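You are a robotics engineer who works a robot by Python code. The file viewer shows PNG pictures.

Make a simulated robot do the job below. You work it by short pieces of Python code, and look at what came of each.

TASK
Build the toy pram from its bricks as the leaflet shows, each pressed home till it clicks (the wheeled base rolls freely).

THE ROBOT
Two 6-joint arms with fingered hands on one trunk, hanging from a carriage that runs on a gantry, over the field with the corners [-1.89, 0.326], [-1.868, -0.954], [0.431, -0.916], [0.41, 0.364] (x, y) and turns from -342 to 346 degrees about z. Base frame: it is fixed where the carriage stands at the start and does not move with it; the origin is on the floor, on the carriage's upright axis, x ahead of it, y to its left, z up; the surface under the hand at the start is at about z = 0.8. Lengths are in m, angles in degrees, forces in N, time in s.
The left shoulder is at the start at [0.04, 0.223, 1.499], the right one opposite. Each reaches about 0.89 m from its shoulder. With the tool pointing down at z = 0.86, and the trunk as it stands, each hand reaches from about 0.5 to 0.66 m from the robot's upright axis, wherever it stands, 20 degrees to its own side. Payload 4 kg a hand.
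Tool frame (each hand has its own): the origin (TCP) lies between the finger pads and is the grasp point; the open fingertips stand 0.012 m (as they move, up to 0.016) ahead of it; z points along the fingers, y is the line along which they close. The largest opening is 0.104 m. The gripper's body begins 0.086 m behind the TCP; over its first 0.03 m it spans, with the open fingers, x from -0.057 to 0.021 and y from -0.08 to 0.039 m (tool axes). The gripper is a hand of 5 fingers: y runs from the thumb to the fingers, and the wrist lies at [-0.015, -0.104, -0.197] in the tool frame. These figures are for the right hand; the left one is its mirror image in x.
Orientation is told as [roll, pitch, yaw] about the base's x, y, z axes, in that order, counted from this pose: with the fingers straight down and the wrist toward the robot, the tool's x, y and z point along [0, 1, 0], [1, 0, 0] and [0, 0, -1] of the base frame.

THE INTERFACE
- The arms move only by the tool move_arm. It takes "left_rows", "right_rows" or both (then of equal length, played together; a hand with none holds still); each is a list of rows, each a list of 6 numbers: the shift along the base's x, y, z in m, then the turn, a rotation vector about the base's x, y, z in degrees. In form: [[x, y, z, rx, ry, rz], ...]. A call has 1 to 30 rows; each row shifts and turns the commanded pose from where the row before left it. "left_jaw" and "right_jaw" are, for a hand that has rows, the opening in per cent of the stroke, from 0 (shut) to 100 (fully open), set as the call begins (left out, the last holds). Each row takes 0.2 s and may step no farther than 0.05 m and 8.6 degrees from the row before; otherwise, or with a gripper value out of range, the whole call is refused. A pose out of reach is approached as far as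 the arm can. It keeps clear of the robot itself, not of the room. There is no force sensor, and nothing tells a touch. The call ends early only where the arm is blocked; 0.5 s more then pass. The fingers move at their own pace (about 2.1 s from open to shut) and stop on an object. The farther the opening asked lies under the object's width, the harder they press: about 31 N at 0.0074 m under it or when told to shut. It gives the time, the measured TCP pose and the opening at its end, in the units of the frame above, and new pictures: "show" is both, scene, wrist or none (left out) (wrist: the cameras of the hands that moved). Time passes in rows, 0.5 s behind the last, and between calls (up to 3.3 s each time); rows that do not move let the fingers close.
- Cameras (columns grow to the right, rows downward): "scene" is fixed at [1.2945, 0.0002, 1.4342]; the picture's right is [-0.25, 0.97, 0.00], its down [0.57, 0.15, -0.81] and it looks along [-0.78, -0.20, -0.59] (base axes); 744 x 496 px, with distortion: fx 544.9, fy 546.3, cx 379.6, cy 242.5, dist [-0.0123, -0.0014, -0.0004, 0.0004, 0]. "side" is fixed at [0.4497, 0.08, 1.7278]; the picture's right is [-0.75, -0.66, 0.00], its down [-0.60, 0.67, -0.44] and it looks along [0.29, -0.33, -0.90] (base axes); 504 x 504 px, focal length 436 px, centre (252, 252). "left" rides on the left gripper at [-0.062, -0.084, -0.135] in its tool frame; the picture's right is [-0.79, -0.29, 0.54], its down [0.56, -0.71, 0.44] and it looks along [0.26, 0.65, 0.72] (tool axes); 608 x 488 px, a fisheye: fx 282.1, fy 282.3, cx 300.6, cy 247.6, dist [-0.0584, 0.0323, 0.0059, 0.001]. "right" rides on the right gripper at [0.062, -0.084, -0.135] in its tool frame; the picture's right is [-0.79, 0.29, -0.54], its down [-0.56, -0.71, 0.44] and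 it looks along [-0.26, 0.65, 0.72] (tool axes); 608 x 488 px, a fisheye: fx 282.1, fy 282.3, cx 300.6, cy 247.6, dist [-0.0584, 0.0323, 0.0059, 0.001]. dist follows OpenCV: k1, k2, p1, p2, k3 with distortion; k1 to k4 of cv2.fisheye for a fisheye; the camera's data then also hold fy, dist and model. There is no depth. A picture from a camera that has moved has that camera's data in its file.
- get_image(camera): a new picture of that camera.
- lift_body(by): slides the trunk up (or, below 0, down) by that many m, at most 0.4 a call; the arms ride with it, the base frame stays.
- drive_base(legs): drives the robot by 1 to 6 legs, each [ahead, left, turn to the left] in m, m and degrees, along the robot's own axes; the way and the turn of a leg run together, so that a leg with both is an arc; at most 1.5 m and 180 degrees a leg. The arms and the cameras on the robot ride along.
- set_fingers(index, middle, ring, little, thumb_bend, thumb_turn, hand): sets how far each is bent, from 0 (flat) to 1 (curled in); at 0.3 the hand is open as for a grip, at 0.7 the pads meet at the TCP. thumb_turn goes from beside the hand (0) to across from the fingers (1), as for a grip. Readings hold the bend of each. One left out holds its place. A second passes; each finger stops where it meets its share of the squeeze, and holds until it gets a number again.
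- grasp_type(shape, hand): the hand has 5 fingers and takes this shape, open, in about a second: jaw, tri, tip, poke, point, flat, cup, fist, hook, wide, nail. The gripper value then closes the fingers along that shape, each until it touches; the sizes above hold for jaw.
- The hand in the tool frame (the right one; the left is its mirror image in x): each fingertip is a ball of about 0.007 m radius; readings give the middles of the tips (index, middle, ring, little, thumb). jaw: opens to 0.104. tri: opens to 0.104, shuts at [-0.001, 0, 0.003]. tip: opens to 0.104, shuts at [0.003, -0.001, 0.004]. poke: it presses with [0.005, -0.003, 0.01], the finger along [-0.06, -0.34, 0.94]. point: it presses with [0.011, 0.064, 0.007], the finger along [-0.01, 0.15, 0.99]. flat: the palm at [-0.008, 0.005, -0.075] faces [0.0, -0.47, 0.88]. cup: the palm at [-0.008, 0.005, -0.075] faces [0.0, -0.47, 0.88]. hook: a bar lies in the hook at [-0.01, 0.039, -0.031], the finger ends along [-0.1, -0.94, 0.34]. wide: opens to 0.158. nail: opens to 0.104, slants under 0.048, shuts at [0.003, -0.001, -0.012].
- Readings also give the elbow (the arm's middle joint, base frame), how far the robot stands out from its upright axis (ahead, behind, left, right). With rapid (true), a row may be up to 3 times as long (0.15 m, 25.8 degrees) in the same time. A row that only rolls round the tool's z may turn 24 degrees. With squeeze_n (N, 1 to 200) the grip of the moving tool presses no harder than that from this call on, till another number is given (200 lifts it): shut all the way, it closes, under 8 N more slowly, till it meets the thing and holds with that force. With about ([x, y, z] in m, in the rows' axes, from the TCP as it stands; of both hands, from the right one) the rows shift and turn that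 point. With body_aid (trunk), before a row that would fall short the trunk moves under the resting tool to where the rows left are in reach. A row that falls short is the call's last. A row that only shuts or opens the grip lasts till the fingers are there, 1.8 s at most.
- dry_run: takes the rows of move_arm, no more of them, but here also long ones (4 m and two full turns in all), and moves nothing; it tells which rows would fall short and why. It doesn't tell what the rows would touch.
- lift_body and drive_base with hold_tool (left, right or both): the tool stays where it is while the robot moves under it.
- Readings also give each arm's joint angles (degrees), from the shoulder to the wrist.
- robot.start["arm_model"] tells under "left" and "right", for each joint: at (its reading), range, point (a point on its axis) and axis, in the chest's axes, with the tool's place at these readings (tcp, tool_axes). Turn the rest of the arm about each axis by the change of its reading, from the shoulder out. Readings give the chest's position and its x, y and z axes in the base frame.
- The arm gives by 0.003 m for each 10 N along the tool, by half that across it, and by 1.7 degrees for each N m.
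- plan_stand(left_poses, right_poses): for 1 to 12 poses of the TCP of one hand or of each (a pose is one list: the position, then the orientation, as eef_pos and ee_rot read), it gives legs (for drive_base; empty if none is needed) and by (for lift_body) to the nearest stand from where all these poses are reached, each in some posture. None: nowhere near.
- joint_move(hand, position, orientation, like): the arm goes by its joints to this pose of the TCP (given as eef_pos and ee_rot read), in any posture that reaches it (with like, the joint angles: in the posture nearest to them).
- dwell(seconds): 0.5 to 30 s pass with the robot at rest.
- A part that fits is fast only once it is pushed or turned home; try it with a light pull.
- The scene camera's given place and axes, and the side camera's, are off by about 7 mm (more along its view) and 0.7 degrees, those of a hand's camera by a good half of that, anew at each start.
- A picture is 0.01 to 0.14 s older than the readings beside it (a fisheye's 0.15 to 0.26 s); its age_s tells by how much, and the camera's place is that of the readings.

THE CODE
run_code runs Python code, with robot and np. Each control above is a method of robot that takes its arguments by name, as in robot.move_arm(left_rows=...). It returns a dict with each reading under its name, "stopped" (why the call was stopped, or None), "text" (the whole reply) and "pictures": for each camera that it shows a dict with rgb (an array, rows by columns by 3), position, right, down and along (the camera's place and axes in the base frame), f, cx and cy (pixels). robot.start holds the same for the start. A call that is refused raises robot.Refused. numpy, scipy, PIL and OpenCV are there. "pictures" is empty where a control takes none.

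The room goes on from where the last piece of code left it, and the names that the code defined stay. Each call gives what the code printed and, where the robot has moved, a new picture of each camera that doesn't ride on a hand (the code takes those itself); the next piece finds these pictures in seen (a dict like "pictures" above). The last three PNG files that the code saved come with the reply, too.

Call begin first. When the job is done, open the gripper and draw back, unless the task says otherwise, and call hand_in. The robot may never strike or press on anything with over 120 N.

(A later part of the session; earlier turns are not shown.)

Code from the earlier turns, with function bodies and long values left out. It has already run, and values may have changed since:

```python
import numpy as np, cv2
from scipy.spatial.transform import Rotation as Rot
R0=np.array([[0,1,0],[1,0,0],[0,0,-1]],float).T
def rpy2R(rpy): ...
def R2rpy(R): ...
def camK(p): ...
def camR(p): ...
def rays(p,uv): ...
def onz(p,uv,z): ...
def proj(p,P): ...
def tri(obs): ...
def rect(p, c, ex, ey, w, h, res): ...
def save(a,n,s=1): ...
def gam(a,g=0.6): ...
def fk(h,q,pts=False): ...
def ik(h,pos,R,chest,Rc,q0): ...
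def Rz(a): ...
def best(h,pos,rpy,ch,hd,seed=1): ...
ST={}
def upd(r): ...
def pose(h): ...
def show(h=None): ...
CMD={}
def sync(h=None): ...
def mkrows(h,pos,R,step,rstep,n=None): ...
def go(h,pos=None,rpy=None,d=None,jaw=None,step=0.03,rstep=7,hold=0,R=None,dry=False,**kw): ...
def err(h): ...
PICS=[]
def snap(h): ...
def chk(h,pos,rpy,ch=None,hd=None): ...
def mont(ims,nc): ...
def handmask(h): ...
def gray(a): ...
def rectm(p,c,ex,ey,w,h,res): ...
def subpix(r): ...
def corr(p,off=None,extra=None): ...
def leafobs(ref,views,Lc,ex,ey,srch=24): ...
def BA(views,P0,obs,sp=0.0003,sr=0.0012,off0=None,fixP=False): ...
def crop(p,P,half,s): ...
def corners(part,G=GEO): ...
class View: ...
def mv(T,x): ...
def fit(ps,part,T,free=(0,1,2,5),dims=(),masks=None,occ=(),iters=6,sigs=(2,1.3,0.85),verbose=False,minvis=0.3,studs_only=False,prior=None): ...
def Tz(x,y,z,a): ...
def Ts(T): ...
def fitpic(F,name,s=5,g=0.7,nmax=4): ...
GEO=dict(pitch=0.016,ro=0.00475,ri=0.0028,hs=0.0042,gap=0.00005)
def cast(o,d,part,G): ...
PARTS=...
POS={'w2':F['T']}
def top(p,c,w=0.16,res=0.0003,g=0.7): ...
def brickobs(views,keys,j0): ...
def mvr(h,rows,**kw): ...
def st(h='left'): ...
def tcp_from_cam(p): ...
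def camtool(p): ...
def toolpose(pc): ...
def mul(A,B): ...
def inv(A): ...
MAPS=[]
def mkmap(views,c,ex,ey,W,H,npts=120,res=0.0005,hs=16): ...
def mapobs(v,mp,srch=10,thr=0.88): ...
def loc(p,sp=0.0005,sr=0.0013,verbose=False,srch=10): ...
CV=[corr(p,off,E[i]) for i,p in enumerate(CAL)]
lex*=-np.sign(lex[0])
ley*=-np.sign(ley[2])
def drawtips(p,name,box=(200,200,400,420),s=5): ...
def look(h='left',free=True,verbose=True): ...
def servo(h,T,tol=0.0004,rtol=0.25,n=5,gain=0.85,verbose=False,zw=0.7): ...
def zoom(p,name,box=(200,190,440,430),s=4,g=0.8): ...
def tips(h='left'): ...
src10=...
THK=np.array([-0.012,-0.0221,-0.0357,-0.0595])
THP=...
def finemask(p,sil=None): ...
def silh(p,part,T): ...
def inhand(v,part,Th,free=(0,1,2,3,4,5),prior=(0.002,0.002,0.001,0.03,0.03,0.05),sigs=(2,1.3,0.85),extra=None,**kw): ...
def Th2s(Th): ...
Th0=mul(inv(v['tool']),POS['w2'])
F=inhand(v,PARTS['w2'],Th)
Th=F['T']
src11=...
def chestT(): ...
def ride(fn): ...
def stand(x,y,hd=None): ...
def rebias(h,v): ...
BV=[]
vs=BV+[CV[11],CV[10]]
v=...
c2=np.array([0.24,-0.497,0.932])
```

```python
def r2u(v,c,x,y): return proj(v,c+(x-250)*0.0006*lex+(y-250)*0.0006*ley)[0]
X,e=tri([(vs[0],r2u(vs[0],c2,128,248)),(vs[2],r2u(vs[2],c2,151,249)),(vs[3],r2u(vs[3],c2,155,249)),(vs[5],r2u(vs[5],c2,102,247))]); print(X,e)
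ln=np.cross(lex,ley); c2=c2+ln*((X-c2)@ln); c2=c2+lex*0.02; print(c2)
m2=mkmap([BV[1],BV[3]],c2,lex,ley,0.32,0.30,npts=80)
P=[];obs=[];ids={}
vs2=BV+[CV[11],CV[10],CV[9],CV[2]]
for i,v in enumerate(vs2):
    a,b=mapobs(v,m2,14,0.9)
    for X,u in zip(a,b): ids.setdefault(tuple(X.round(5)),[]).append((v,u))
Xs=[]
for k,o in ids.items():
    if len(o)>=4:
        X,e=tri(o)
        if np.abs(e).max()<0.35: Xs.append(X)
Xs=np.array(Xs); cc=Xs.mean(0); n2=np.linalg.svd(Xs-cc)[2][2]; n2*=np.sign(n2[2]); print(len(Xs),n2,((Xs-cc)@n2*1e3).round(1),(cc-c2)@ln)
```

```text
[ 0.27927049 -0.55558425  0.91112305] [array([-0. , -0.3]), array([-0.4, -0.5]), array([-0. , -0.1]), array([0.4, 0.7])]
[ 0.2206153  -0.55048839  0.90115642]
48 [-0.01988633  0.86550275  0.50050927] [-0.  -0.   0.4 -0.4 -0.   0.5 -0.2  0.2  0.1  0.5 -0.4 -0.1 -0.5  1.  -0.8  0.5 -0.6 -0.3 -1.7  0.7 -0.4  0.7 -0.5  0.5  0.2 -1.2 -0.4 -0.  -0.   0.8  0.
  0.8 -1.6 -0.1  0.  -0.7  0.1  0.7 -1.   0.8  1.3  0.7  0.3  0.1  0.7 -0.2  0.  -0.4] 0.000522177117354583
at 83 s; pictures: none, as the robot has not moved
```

```python
c2=c2-n2*((c2-cc)@n2); lex2=np.cross(n2,[0,0,1.]); lex2/=np.linalg.norm(lex2); lex2*=-np.sign(lex2[0]); ley2=np.cross(lex2,n2); ley2*=-np.sign(ley2[2])
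m2=mkmap([BV[0],BV[1],BV[2],BV[3]],c2,lex2,ley2,0.32,0.30,npts=80)
# drop points behind the glass and below the leaflet
ny,nx=m2['G'].shape; keep=[]
for x,y in m2['pts']:
    X=c2+(x-nx/2)*0.0005*lex2+(y-ny/2)*0.0005*ley2
    keep.append(X[2]>0.815 and not (X[0]>0.2 and X[2]<0.868))
m2['pts']=m2['pts'][np.array(keep)]; MAPS[1:]=[m2]; print(len(m2['pts']))
def reloc(v):
    w=loc(v['raw'],verbose=True); w['tool']=toolpose(w); w['raw']=v['raw']; return w
BV=[reloc(v) for v in BV]
def heldmask(v,part,Th):
    q=camtool(v['raw']); m=finemask(v['raw'])
    if part is not None:
        uv=proj(q,corners(part)@Th[1].T+Th[0]); s=np.zeros_like(m); cv2.fillConvexPoly(s,cv2.convexHull(np.round(uv).astype(np.int32)),255); m[cv2.dilate(s,np.ones((7,7),np.uint8))>0]=0
    return m
ms=[heldmask(v,PARTS['w2'],Th) for v in BV]
for i in range(4):
    F=fit([BV[i]],PARTS['base'],POS['base'],masks=[ms[i]],studs_only=True,sigs=(1.3,0.85),free=(0,1,5)); print(i,Ts(F['T']),(F['sd']*1e3).round(2))
F=fit(BV,PARTS['base'],POS['base'],masks=ms,studs_only=True,sigs=(1.3,0.85)); print(Ts(F['T']),(F['sd']*1e3).round(2)); fitpic(F,'a.png',s=4)
for v in BV:
    G=inhand(v,PARTS['w2'],Th,sigs=(1.3,0.85)); print(Th2s(G['T']))
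```

```text
57
loc 95 [ 0.61 -1.99  0.02  0.14  1.46 -0.2 ] 0.075
loc 77 [-0.35 -0.42 -0.44 -0.11  0.9   0.87] 0.169
loc 89 [ 1.11 -0.65  0.29 -0.09  1.01 -3.2 ] 0.087
loc 72 [ 0.24 -1.09  0.3   0.79 -1.02  1.17] 0.08
0 [ 461.72 -306.39  830.  ] [0.   0.   1.01] [0.06 0.06 1.27]
1 [ 462.1  -306.45  830.  ] [0. 0. 1.] [0.05 0.05 1.16]
2 [ 461.3 -306.6  830. ] [0.   0.   0.92] [0.07 0.06 1.63]
3 [ 461.46 -306.1   830.  ] [0.   0.   0.97] [0.11 0.11 2.8 ]
[ 461.74 -306.4   830.02] [0.   0.   0.99] [0.03 0.04 0.08 0.75]
[ 0.62  0.33 -1.86] [ 1.94 -1.07 90.09]
[ 0.69  0.23 -1.6 ] [ 2.96 -0.87 90.75]
[ 0.5   0.18 -1.86] [ 2.01 -1.13 90.18]
[-0.26  0.24 -1.38] [ 1.92 -0.78 93.79]
at 83 s; pictures: none, as the robot has not moved
```

```python
POS['base']=F['T']
for v in BV: print((v['raw']['tips'][[0,1,4]]*1e3).round(1).tolist())
upd(robot.dwell(seconds=1)); v=look(); tips()
G=inhand(v,PARTS['w2'],G['T'],sigs=(1.3,0.85)); print(Th2s(G['T'])); fitpic(G,'b.png',s=8)
save(mont([zoom(w,None,box=(250,250,370,370),s=5) for w in (BV[0],BV[2],BV[3],v)],4),'a.png')
```

```text
[[-7.4, 18.9, 3.2], [9.9, 18.9, 4.6], [0.2, -21.0, 3.2]]
[[-7.4, 18.9, 3.2], [9.9, 18.9, 4.6], [0.2, -21.0, 3.2]]
[[-7.4, 18.9, 3.2], [9.9, 18.9, 4.6], [0.2, -21.0, 3.2]]
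[[-7.4, 18.9, 3.2], [10.5, 18.4, 4.1], [-2.6, -21.1, 2.8]]
#47 n=72 tool [ 441.9 -302.7  897.5] [  0.12   0.33 -88.97] dev [0.1 0.8 0.1] [-0.02  0.14  0.13] w 0.0204
left tips [[-7.4, 18.9, 3.2], [10.5, 18.4, 4.1], [-0.8, -21.1, 3.5]] w 0.0204 bend [0.61, 0.62, 1.0, 1.0, 0.59, 1.0]
[-0.5  -0.2  -2.11] [ 2.13 -0.97 93.93]
at 84 s; pictures: scene, side, b.png
```

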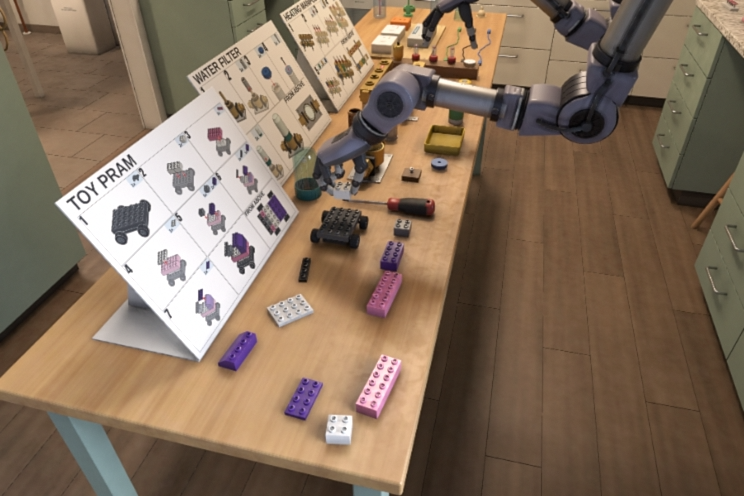

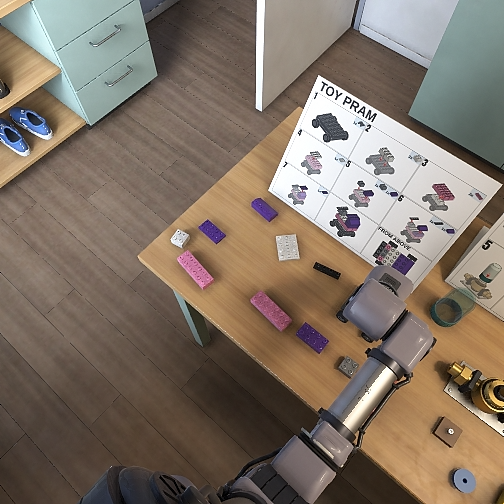

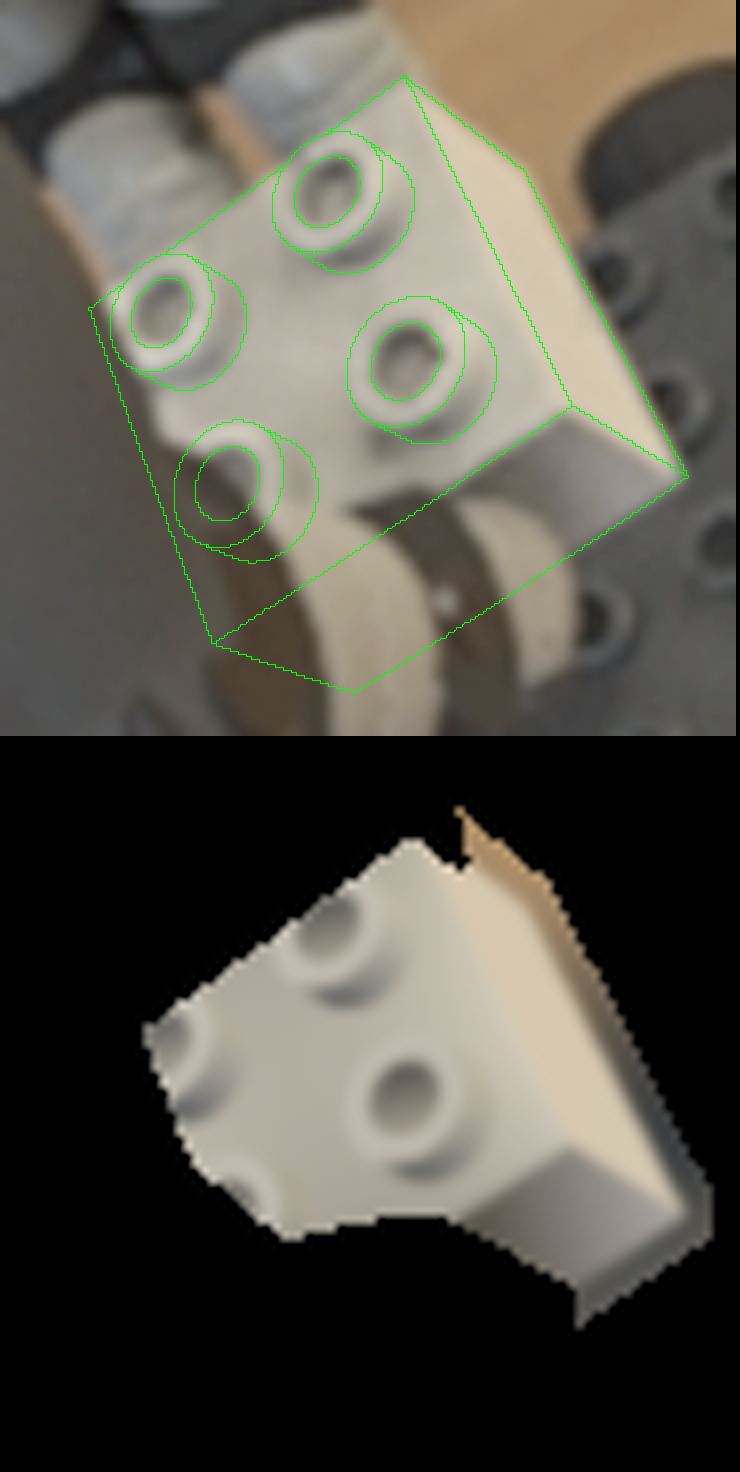

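```python
src12 = r'''
HELD={}
def slot(u,w,ztop,yaw=0):
    B=POS['base']; return mul(B,(np.array([u*0.016,w*0.016,ztop]),Rz(yaw)))
def held(v,upd_=True,**kw):
    G=inhand(v,HELD['part'],HELD['Th'],sigs=kw.pop('sigs',(1.3,0.85)),**kw)
    if upd_: HELD['Th']=G['T']
    HELD['F']=G; return mul(v['tool'],G['T'])
def relerr(W,T,part):
    # error of the part's underside middle in the slot's axes (mm) and turn (deg)
    b=np.array([0,0,-part['H']]); d=POS['base'][1].T@((W[0]+W[1]@b)-(T[0]+T[1]@b)); r=POS['base'][1].T@Rot.from_matrix(W[1]@T[1].T).as_rotvec(degrees=True)
    return d*1e3,r
def align(T,dz,h='left',n=6,tol=0.35,ztol=0.8,rtol=(0.9,0.9,0.5),gain=0.7,tilt=True):
    part=HELD['part']; b=np.array([0,0,-part['H']])
    for i in range(n+1):
        v=look(h,verbose=False); W=held(v); d,r=relerr(W,T,part)
        print(f"  #{v['id']} n={v['n']} err",d.round(2),r.round(2),'dev',v['dev'].round(1),v['devr'].round(2),'inhand',Th2s(HELD['Th']))
        d=d-[0,0,dz*1e3]
        if not tilt: r[:2]=0
        if (np.hypot(d[0],d[1])<tol and abs(d[2])<ztol and (np.abs(r)<rtol).all()) or i==n: break
        g=1 if np.linalg.norm(d)>2 else gain
        gr=np.where(np.abs(r)>1.2,1,0.6); r=np.where(np.abs(r)<0.5*np.array(rtol),0,r*gr)
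        dR=Rot.from_rotvec(-POS['base'][1]@r,degrees=True).as_matrix(); c=W[0]+W[1]@b; arm=v['tool'][0]-c
        go(h,CMD[h][0]-g*POS['base'][1]@d*1e-3+(dR@arm-arm),R=dR@CMD[h][1],hold=1,step=0.008)
    return v
'''
open('lib12.py','w').write(src12); exec(src12)
HELD.update(part=PARTS['w2'],Th=G['T'])
TG=slot(-1,0,0.0192)
v=align(TG,0.018,n=2); v=align(TG,0.0075); fitpic(HELD['F'],'b.png',s=6); zoom(v,'a.png')
```

```text
#48 n=72 err [-4.    5.09 50.6 ] [ 2.44 -1.03  4.01] dev [0.1 0.8 0.1] [-0.02  0.14  0.13] inhand [-0.55 -0.28 -2.26] [ 2.08 -0.96 93.95]
  #49 n=67 err [ 1.04 -0.71 17.2 ] [ 0.02  0.11 -3.03] dev [ 0.2  0.4 -0.4] [0.1  0.26 0.31] inhand [ 0.62 -0.   -2.  ] [ 2.04 -0.44 90.74]
  #50 n=64 err [ 0.87 -0.79 18.68] [ 0.22 -0.   -0.18] dev [ 0.7 -0.3  0.4] [0.1  0.23 0.04] inhand [ 0.59 -0.06 -2.05] [ 2.22 -0.52 90.82]
  #51 n=64 err [ 0.9  -0.87 18.55] [ 0.21  0.01 -0.16] dev [ 0.7 -0.3  0.4] [0.1  0.23 0.05] inhand [ 0.64  0.   -1.92] [ 2.21 -0.51 90.84]
  #52 n=0 err [0.14 1.19 7.65] [ 0.03 -0.01 -0.39] dev [0.7 1.2 0.8] [0.18 0.21 0.14] inhand [ 0.75  0.21 -1.69] [ 1.95 -0.5  90.53]
  #53 n=66 err [-0.6  -0.05  7.78] [ 0.3   0.02 -0.2 ] dev [0.2 0.5 0.8] [ 0.08  0.24 -0.04] inhand [ 0.62  0.02 -1.91] [ 2.33 -0.5  90.65]
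  #54 n=65 err [-0.36 -0.73  7.83] [ 0.19  0.08 -0.16] dev [ 0.  -0.2  1.1] [ 0.07  0.23 -0.04] inhand [ 0.65  0.03 -1.9 ] [ 2.22 -0.44 90.7 ]
  #55 n=66 err [ 0.55 -0.33  6.96] [ 0.27  0.03 -0.19] dev [ 0.7 -0.4  0.4] [ 0.1   0.23 -0.03] inhand [ 0.61 -0.03 -1.99] [ 2.27 -0.49 90.67]
  #56 n=67 err [-0.65  0.57  7.59] [ 0.35 -0.01 -0.18] dev [-0.1  0.3  0.6] [ 0.12  0.24 -0.05] inhand [ 0.59 -0.01 -1.98] [ 2.33 -0.54 90.69]
  #57 n=67 err [ 0.09 -0.35  7.03] [0.26 0.07 0.16] dev [0.3 0.  0.5] [ 0.08  0.23 -0.05] inhand [ 0.55  0.19 -1.63] [ 2.28 -0.47 91.04]
at 89 s; pictures: scene, side, b.png, a.png
```

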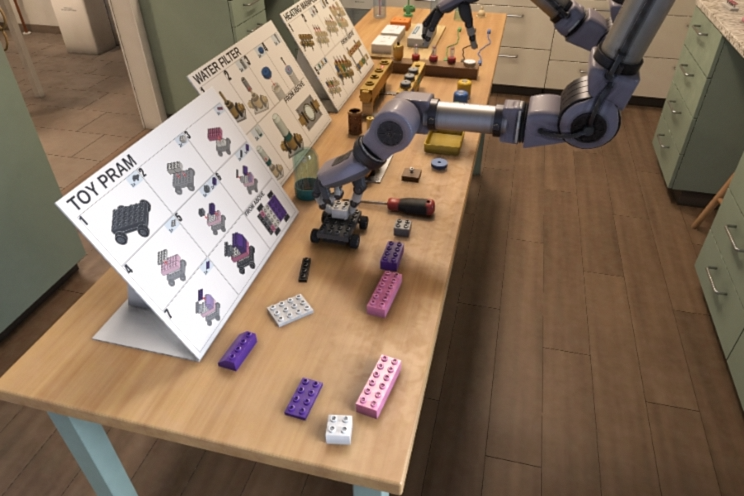

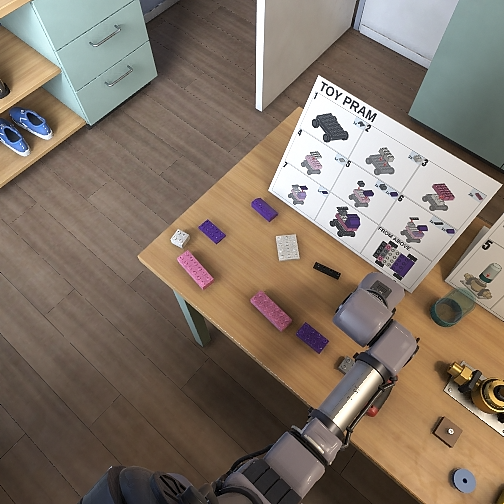

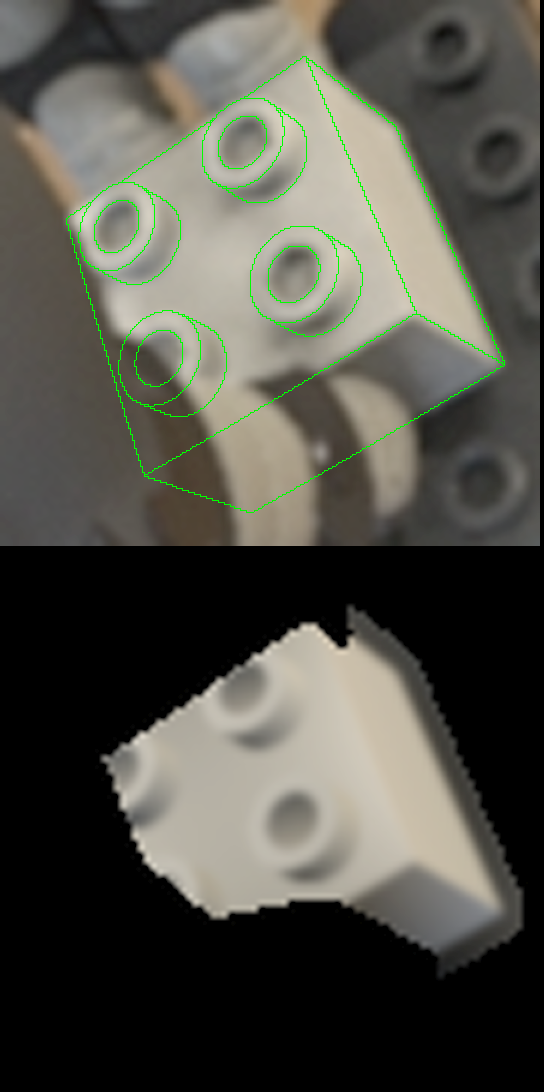

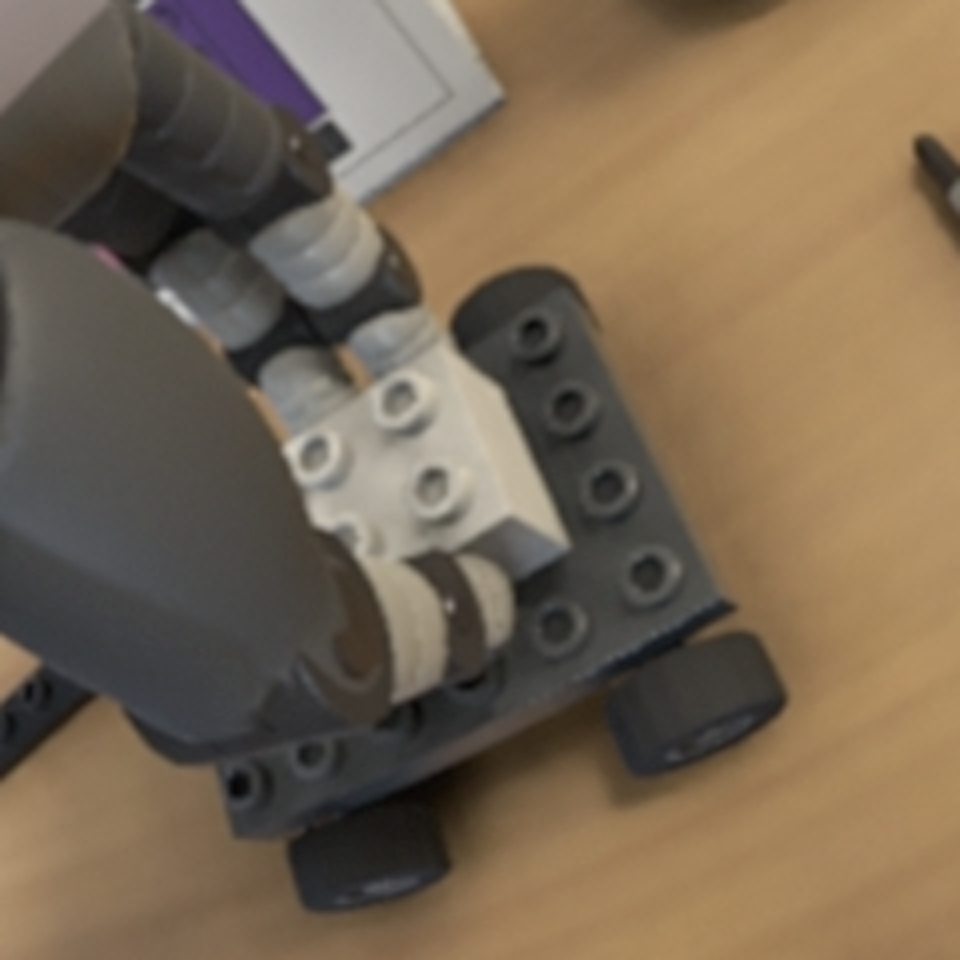

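```python
src13 = r'''
_look=look
def look(h='left',verbose=True):
    for i in range(3):
        v=_look(h,verbose=verbose)
        if v['n']>=8: break
    return v
def basefit(v,occ=(),free=(0,1,5),held_=True):
    m=heldmask(v,HELD['part'] if held_ else None,HELD.get('Th'))
    return fit([v],PARTS['base'],POS['base'],masks=[m],studs_only=True,sigs=(2,1.3,0.85),free=free,minvis=0.03,occ=occ,prior=(0.003,0.003,0.001,0.02,0.02,0.03))
def report(v,T,base=True,occ=()):
    W=held(v); d,r=relerr(W,T,HELD['part']); s=''
    if base:
        try:
            B=basefit(v,occ)['T']; s=' base moved '+str(((B[0]-POS['base'][0])*1e3)[:2].round(2))+' '+str(Rot.from_matrix(B[1]@POS['base'][1].T).as_rotvec(degrees=True)[2].round(2))
        except Exception as e: s=' nobase'
    print(f"#{v['id']} n={v['n']} err",d.round(2),r.round(1),'dev',v['dev'].round(1),'inhand',Th2s(HELD['Th']),s); return d,r
'''
open('lib13.py','w').write(src13); exec(src13)
report(v,TG); ims=[]
for i in range(5):
    go('left',d=[0,0,-0.0015],hold=1); v=look(verbose=False); report(v,TG); ims.append(zoom(v,None,s=2.5))
save(mont(ims+[cv2.resize(PICS[52]['rgb'],(600,600))],3),'a.png')
```

```text
#57 n=67 err [ 0.08 -0.31  7.07] [0.3 0.  0.2] dev [0.3 0.  0.5] inhand [ 0.52  0.17 -1.67] [ 2.33 -0.52 91.05]  base moved [-0.17  0.3 ] -0.01
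#58 n=67 err [ 0.01 -0.29  6.  ] [0.2 0.  0.2] dev [0.2 0.  0.9] inhand [ 0.52  0.15 -1.72] [ 2.25 -0.5  91.05]  base moved [-0.29  0.35] -0.01
#59 n=66 err [-0.44 -0.97  4.84] [0.1 0.1 0.1] dev [-0.4 -0.3  1.6] inhand [ 0.67  0.41 -1.27] [ 2.19 -0.46 90.97]  base moved [-0.18  0.29] -0.11
#60 n=65 err [ 0.53 -0.65  2.96] [ 0.3 -0.   0. ] dev [ 0.7 -0.5  0.7] inhand [ 0.51  0.01 -1.84] [ 2.32 -0.54 90.91]  base moved [0.1  0.18] 0.39
#61 n=64 err [ 0.68 -0.26  3.2 ] [ 0.5 -0.2  0.2] dev [ 0.9 -0.5  1.9] inhand [ 0.41 -0.31 -2.37] [ 2.59 -0.69 90.64]  base moved [0.47 0.16] 0.44
#62 n=65 err [ 0.93 -0.32  2.98] [ 0.6 -0.1  0.3] dev [ 1.1 -0.6  3.2] inhand [ 0.46 -0.31 -2.37] [ 2.63 -0.63 90.74]  base moved [0.63 0.1 ] 0.32
at 92 s; pictures: scene, side, a.png
```

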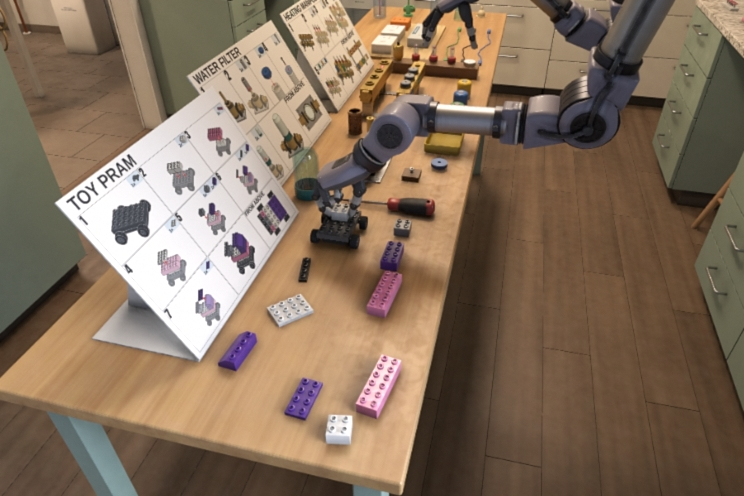

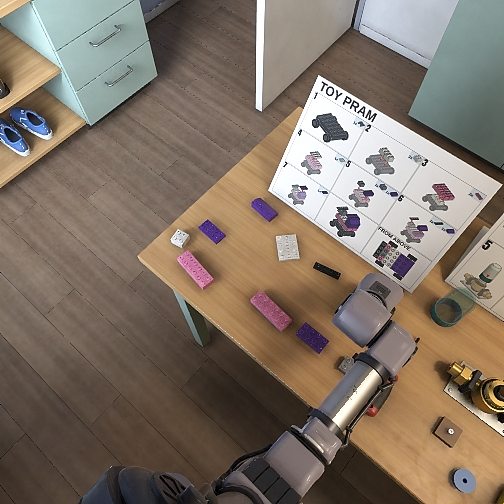

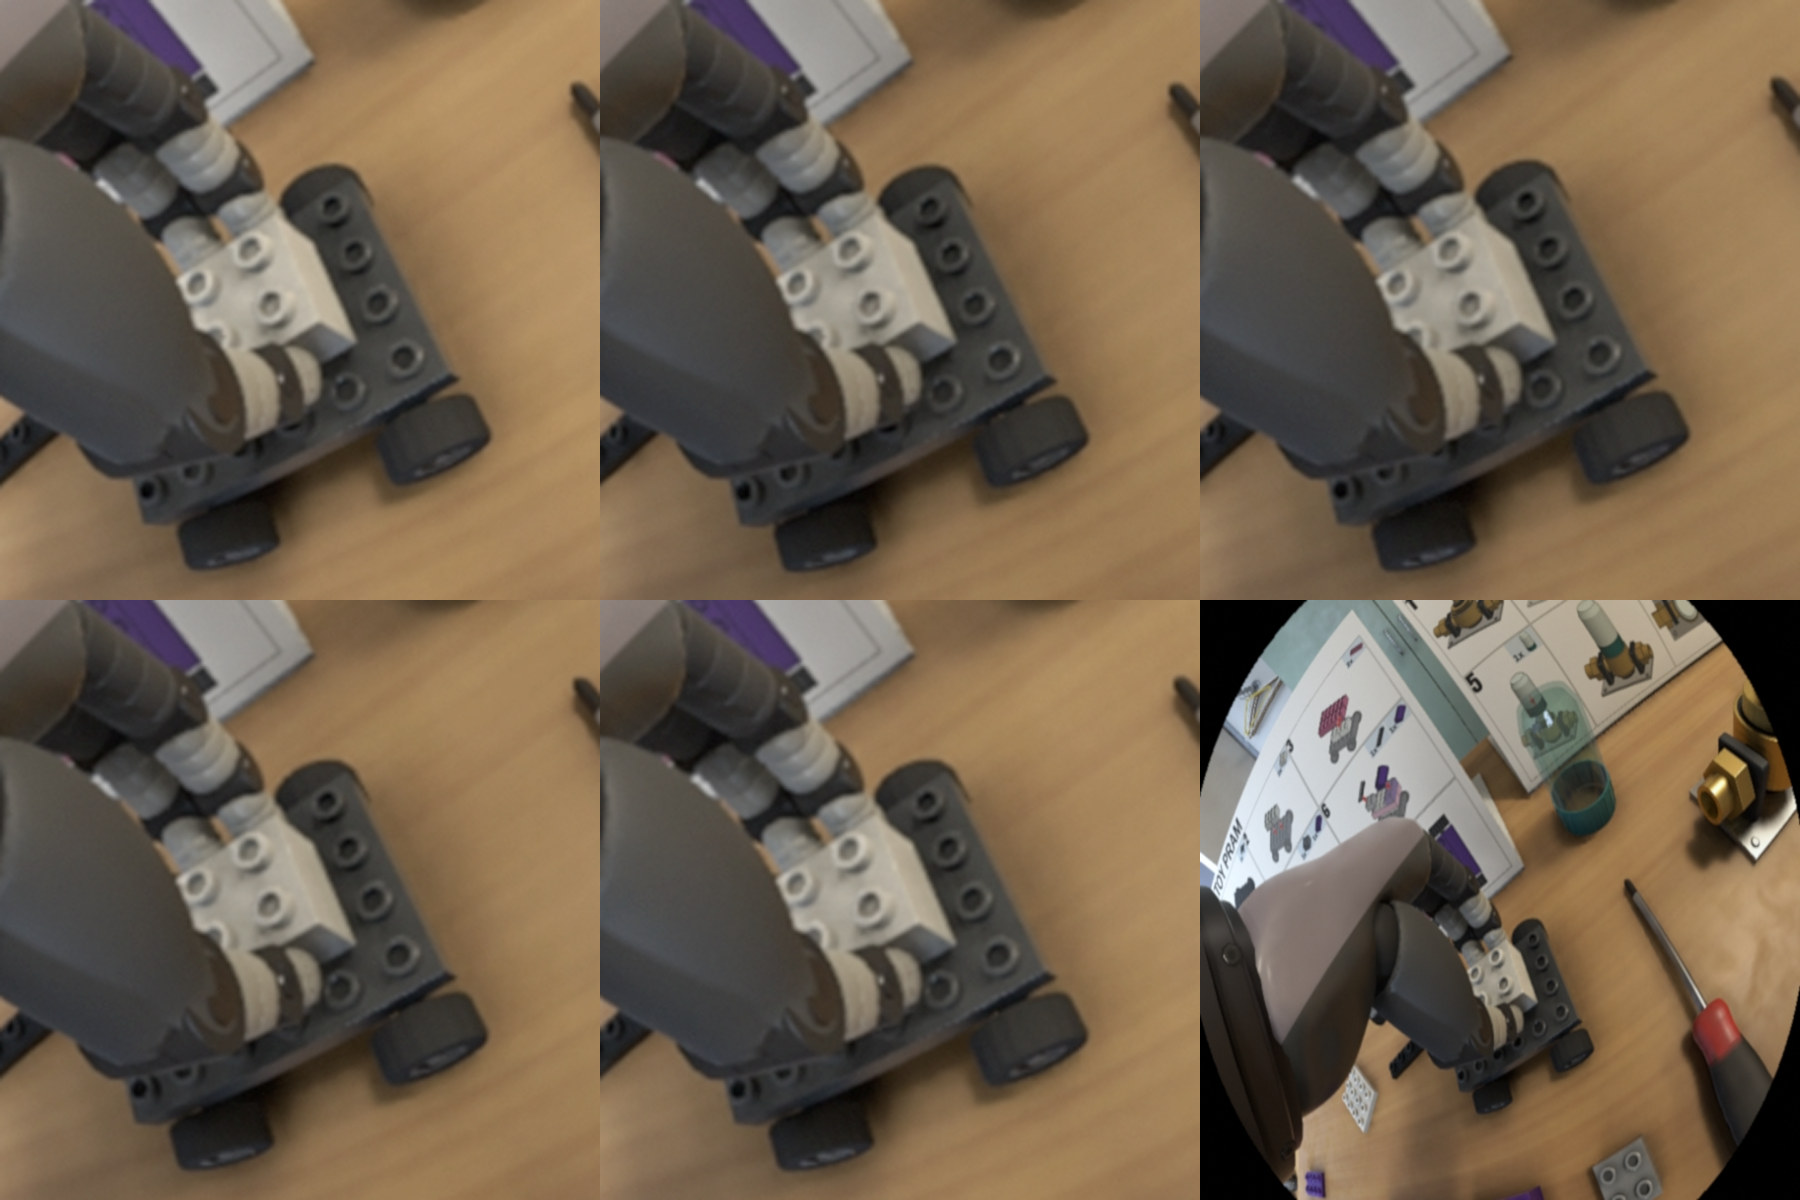

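```python
print([p['age_s'] for p in PICS[48:58]],np.abs(PICS[52]['rgb'].astype(int)-PICS[51]['rgb']).mean(),np.abs(PICS[50]['rgb'].astype(int)-PICS[51]['rgb']).mean())
ims=[]
for i in range(6):
    go('left',d=[0,0,-0.0015],hold=1); v=look(verbose=False); d,r=report(v,TG); ims.append(zoom(v,None,s=2.5))
    if d[2]<0.7: break
save(mont(ims,3),'a.png'); tips()
```

```text
[0.199, 0.18, 0.212, 0.212, 0.211, 0.21, 0.209, 0.208, 0.191, 0.206] 17.27929968363532 13.190294030414151
#63 n=64 err [ 1.31 -0.68  2.47] [ 0.3 -0.1  0.2] dev [ 1.4 -0.8  4.4] inhand [ 0.64 -0.26 -2.12] [ 2.35 -0.6  90.61]  base moved [0.95 0.17] 0.43
#64 n=65 err [ 1.49 -0.41  2.61] [ 0.4 -0.3  0.4] dev [ 1.5 -0.8  5.8] inhand [ 0.57 -0.55 -2.47] [ 2.5  -0.83 90.73]  base moved [1.16 0.17] 0.43
#65 n=65 err [1.48 0.01 3.04] [ 0.7 -0.6  0.4] dev [ 1.7 -0.8  7.2] inhand [ 0.33 -0.83 -3.  ] [ 2.82 -1.08 90.74]  base moved [1.34 0.21] 0.47
#66 n=62 err [ 2.43 -0.58  2.25] [ 0.6 -0.4  0.3] dev [ 2.4 -1.4  8.3] inhand [ 0.59 -0.92 -2.54] [ 2.56 -0.9  90.61]  base moved [2.15 0.17] 0.51
#67 n=63 err [ 2.43 -0.66  2.12] [ 0.6 -0.5  0.2] dev [ 2.3 -1.5  9.8] inhand [ 0.65 -0.95 -2.41] [ 2.46 -1.   90.54]  base moved [2.06 0.2 ] 0.52
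#68 n=61 err [ 2.56 -0.88  1.76] [ 0.6 -0.6  0.2] dev [ 2.3 -1.8 11.3] inhand [ 0.79 -0.97 -2.05] [ 2.38 -1.12 90.53]  base moved [2.05 0.14] 0.5
left tips [[-6.5, 17.3, 4.1], [10.4, 17.1, 3.2], [0.3, -23.0, 2.6]] w 0.0212 bend [0.62, 0.63, 1.0, 1.0, 0.58, 1.0]
at 96 s; pictures: scene, side, a.png
```

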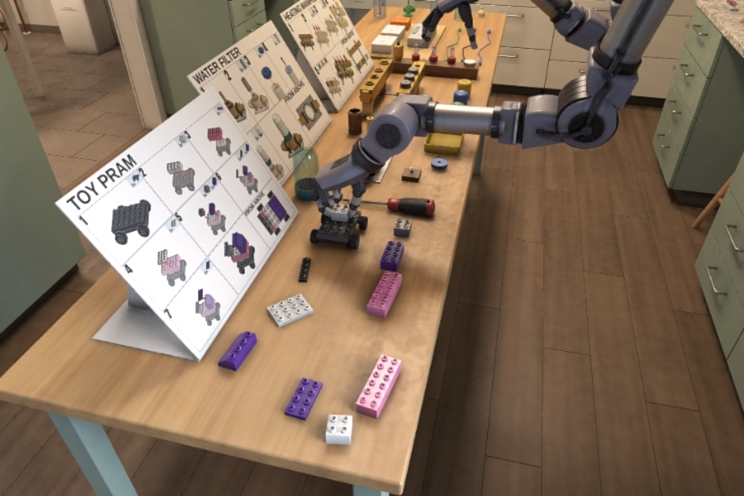

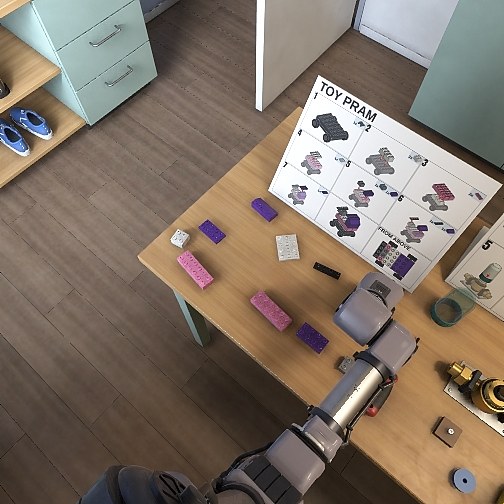

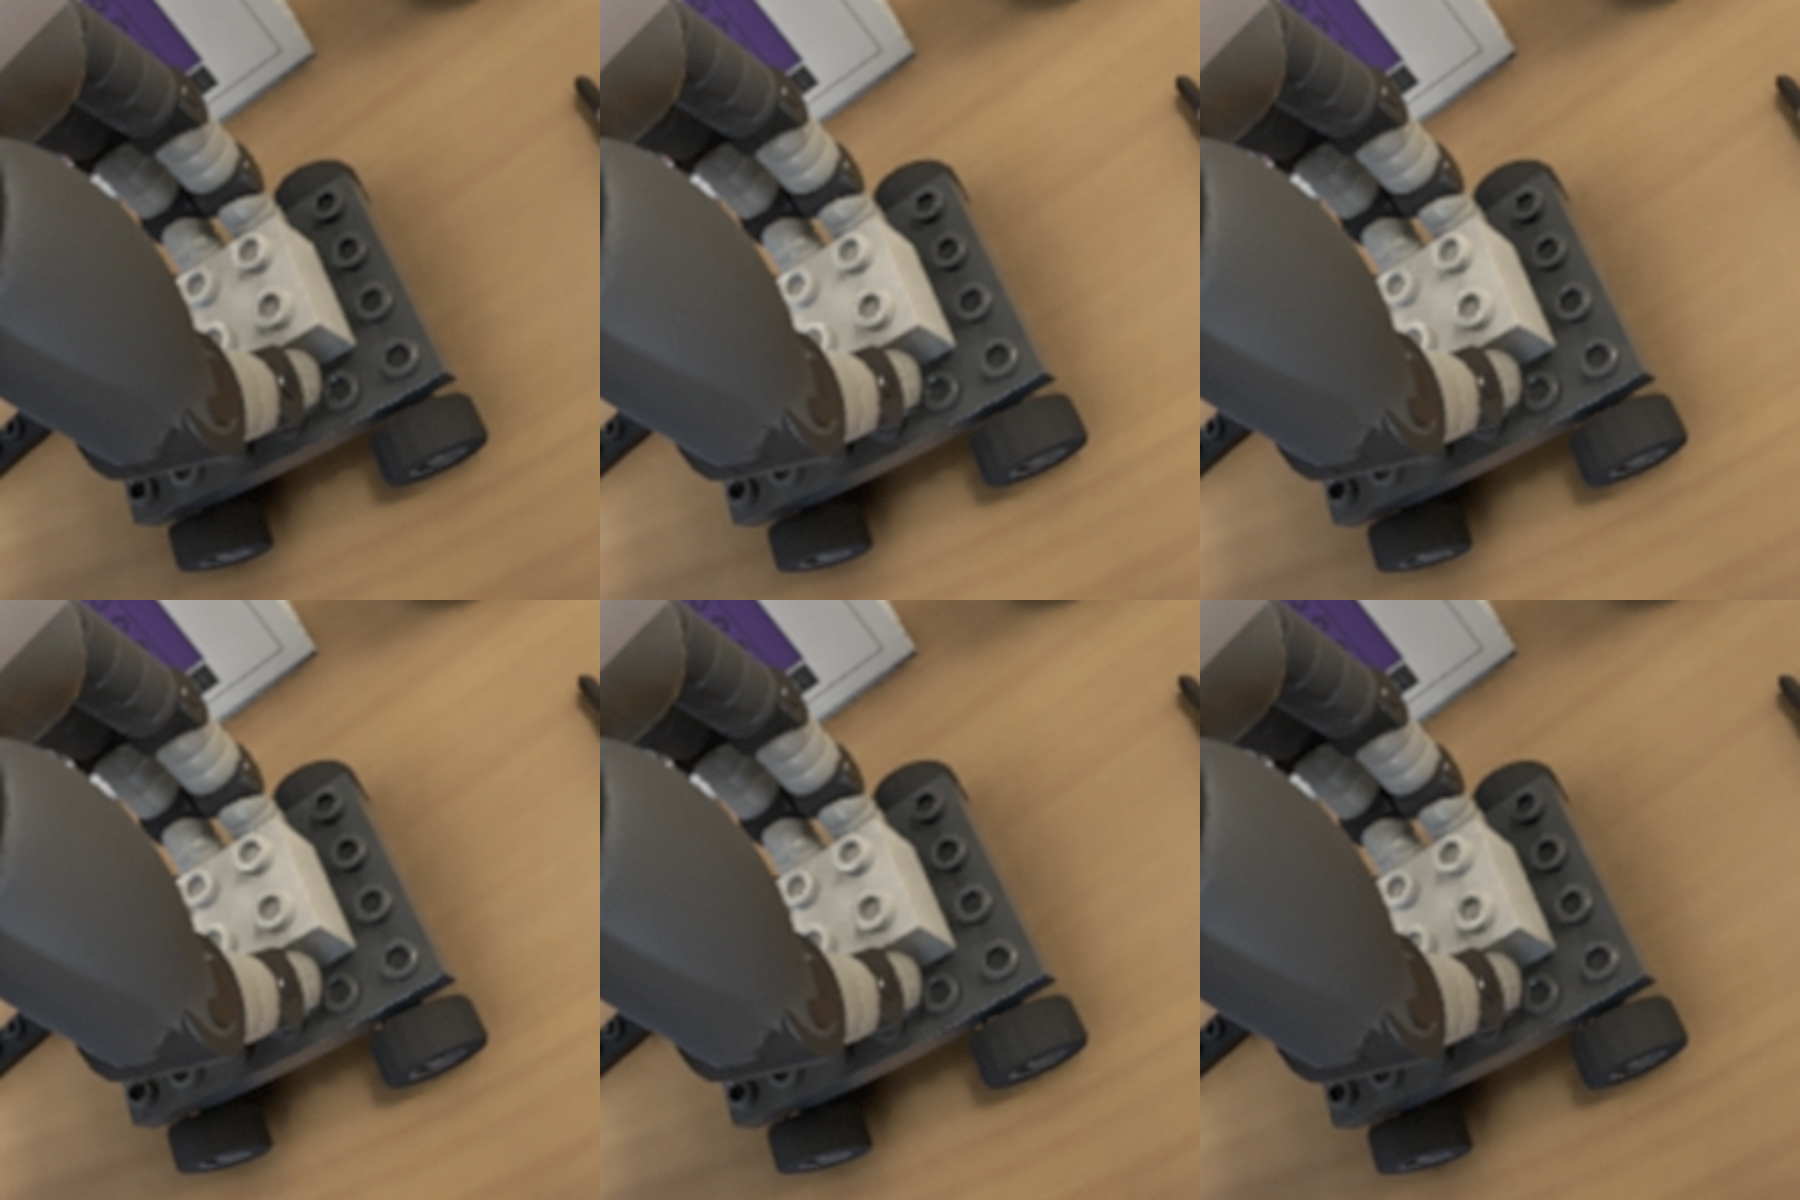

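```python
ims=[]
for i in range(3):
    go('left',d=[-0.0005,0.0005,-0.0017],hold=2); v=look(verbose=False); d,r=report(v,TG); print(v['devr'].round(2)); ims.append(zoom(v,None,s=2.5))
    if d[2]<0.7: break
save(mont(ims,3),'a.png'); tips()
B=basefit(v,free=(0,1,2,5)); print(Ts(B['T']),B['sd']*1e3); fitpic(B,'b.png',s=5)
```

```text
#69 n=62 err [ 2.42 -0.79  1.88] [ 0.7 -1.   0.2] dev [ 2.7 -2.6 12.7] inhand [ 0.6  -1.31 -2.45] [ 2.37 -1.51 90.46]  base moved [1.96 0.18] 0.57
[0.44 0.26 0.5 ]
#70 n=62 err [ 2.25 -1.15  0.84] [ 0.2  0.1 -0.1] dev [ 2.8 -3.  13.9] inhand [ 1.19 -1.05 -1.94] [ 1.86 -0.25 90.14]  base moved [1.62 0.08] 0.52
[0.48 0.09 0.55]
#71 n=59 err [ 1.9  -1.54  0.38] [ 0.2 -0.  -0.3] dev [ 2.7 -3.8 15.5] inhand [ 1.43 -0.98 -1.62] [ 1.79 -0.14 89.9 ]  base moved [ 1.16 -0.05] 0.51
[ 0.54 -0.13  0.63]
left tips [[-6.5, 17.3, 4.1], [10.4, 17.1, 3.2], [0.5, -23.3, 2.9]] w 0.0212 bend [0.63, 0.63, 1.0, 1.0, 0.57, 1.0]
[ 462.74 -306.19  830.49] [0.   0.   1.51] [0.11746932 0.14330241 0.232729   2.48892205]
at 98 s; pictures: scene, side, a.png, b.png
```

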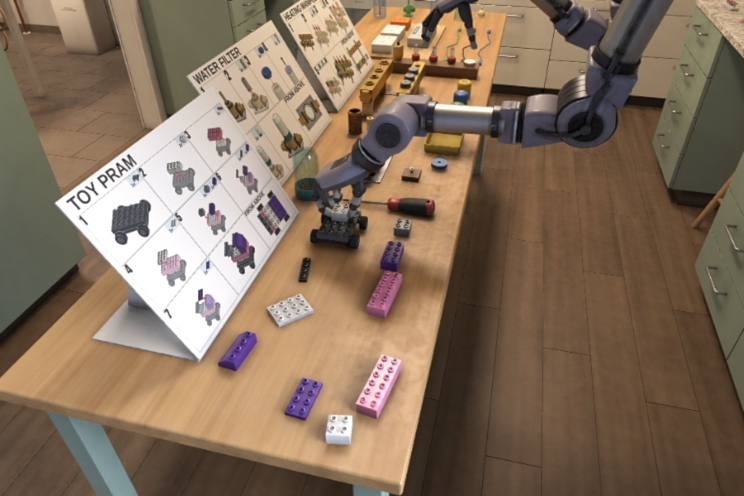

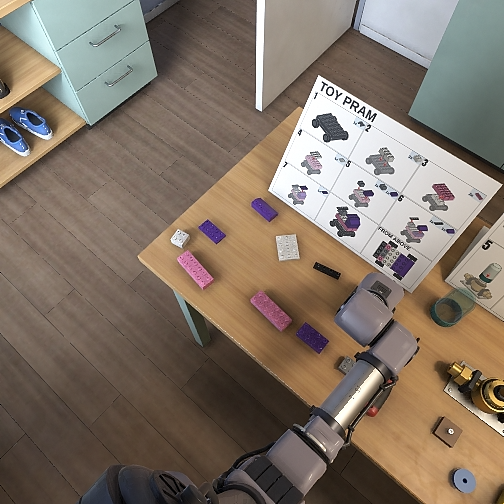

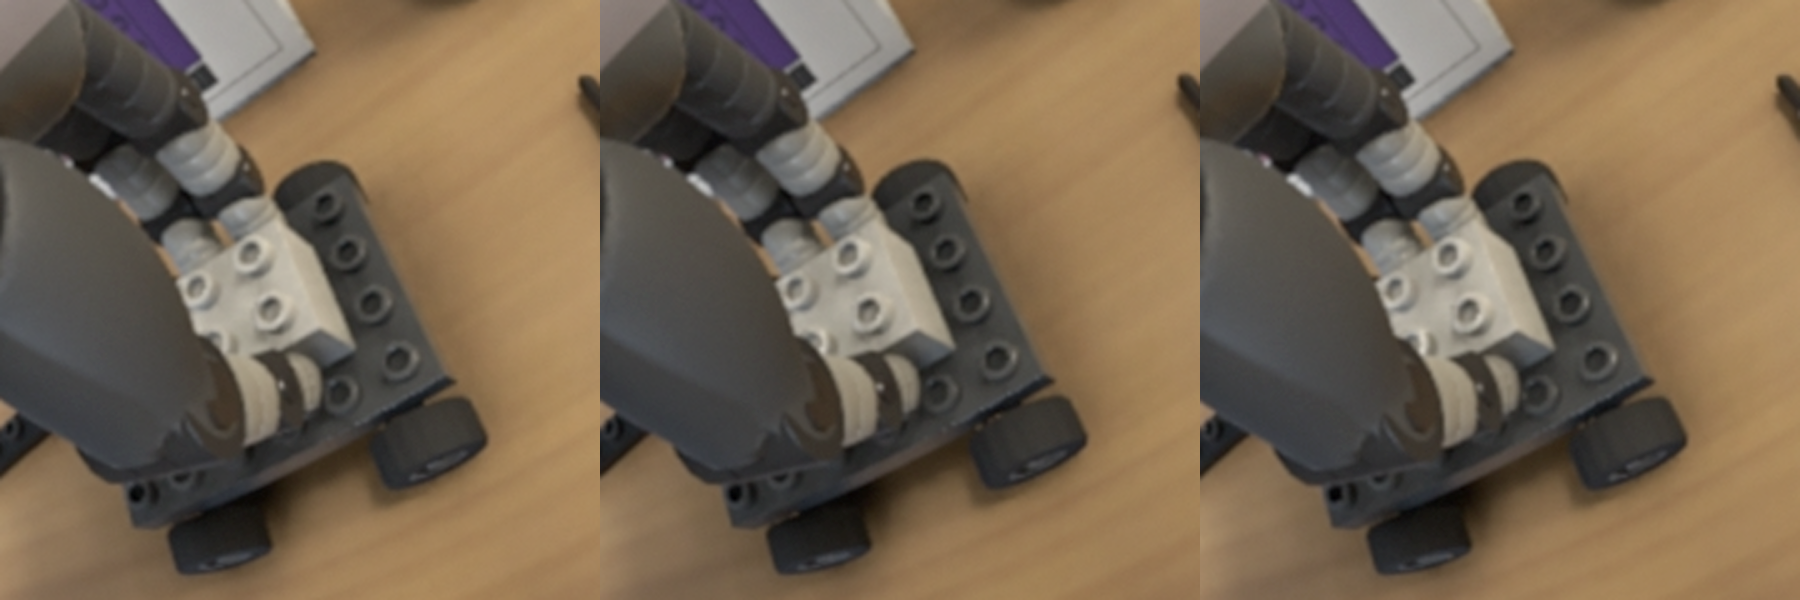

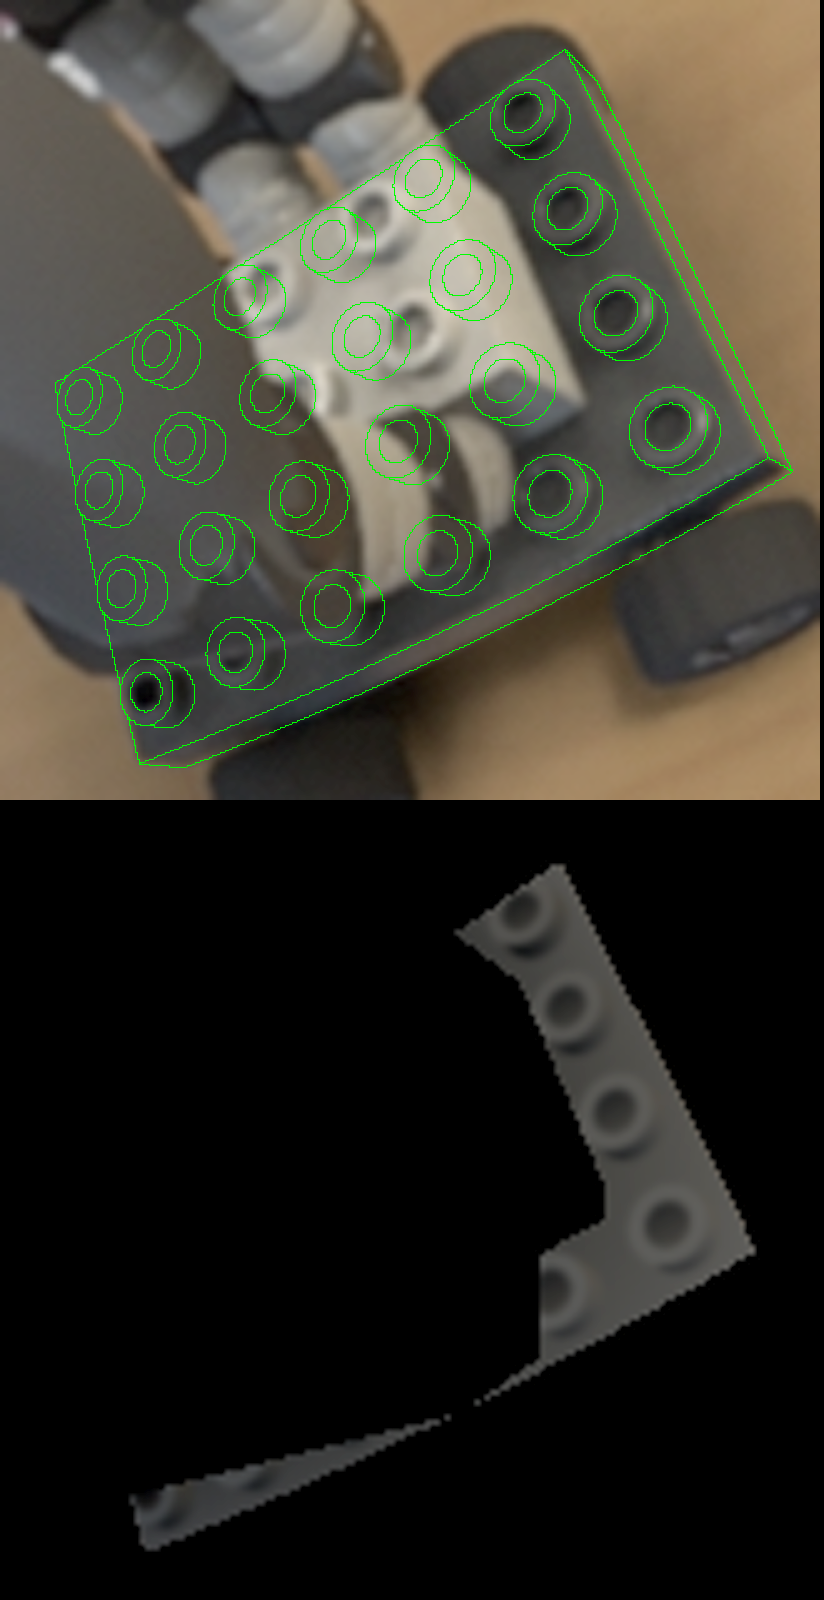

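```python
go('left',d=[0.0015,-0.0025,0.0140],step=0.003,hold=1); v=look(); report(v,TG)
go('left',jaw=55,hold=4); v=look(); PV=[v]
go('left',d=[0,0,0.04],step=0.01)
for p,rr in (([0.52,-0.30,0.875],[0,0,-90]),([0.50,-0.33,0.885],[0,0,-130]),([0.50,-0.25,0.875],[-20,0,-60]),([0.47,-0.225,0.87],[-25,0,-90])):
    print(chk('left',p,rr))
```

```text
#72 n=64 tool [ 445.6 -308.8  848.3] [ -0.43  -1.84 -89.36] dev [ 0.6 -0.8  1.7] [0.27 0.17 0.48] w 0.0212
#72 n=64 err [ 0.93 -1.25  0.56] [ 0.2  0.1 -0.2] dev [ 0.6 -0.8  1.7] inhand [ 1.12 -0.75 -1.53] [ 2.01 -0.36 90.1 ]  base moved [ 0.28 -0.04] 0.46
#73 n=63 tool [ 446.  -307.7  846.2] [ -0.48  -2.06 -89.38] dev [ 1.   0.3 -0.3] [0.06 0.22 0.46] w 0.0573
(array([  6.,   2.,   0.,  88.,   1., -57.,   0.]), np.float64(0.0), 25, array([ 0.104,  0.232, -0.339]))
(array([ 16.,   8.,   0.,  80.,  33., -69., -44.]), np.float64(0.0), 31, array([ 0.166,  0.271, -0.318]))
(array([ -7.,  -1.,   0.,  98.,  -6., -50.,  39.]), np.float64(0.0), 22, array([ 0.028,  0.216, -0.345]))
(array([ -8.,   8.,   0., 101.,  31., -55.,   4.]), np.float64(0.0), 31, array([ 0.025,  0.274, -0.341]))
at 103 s; pictures: scene, side
```

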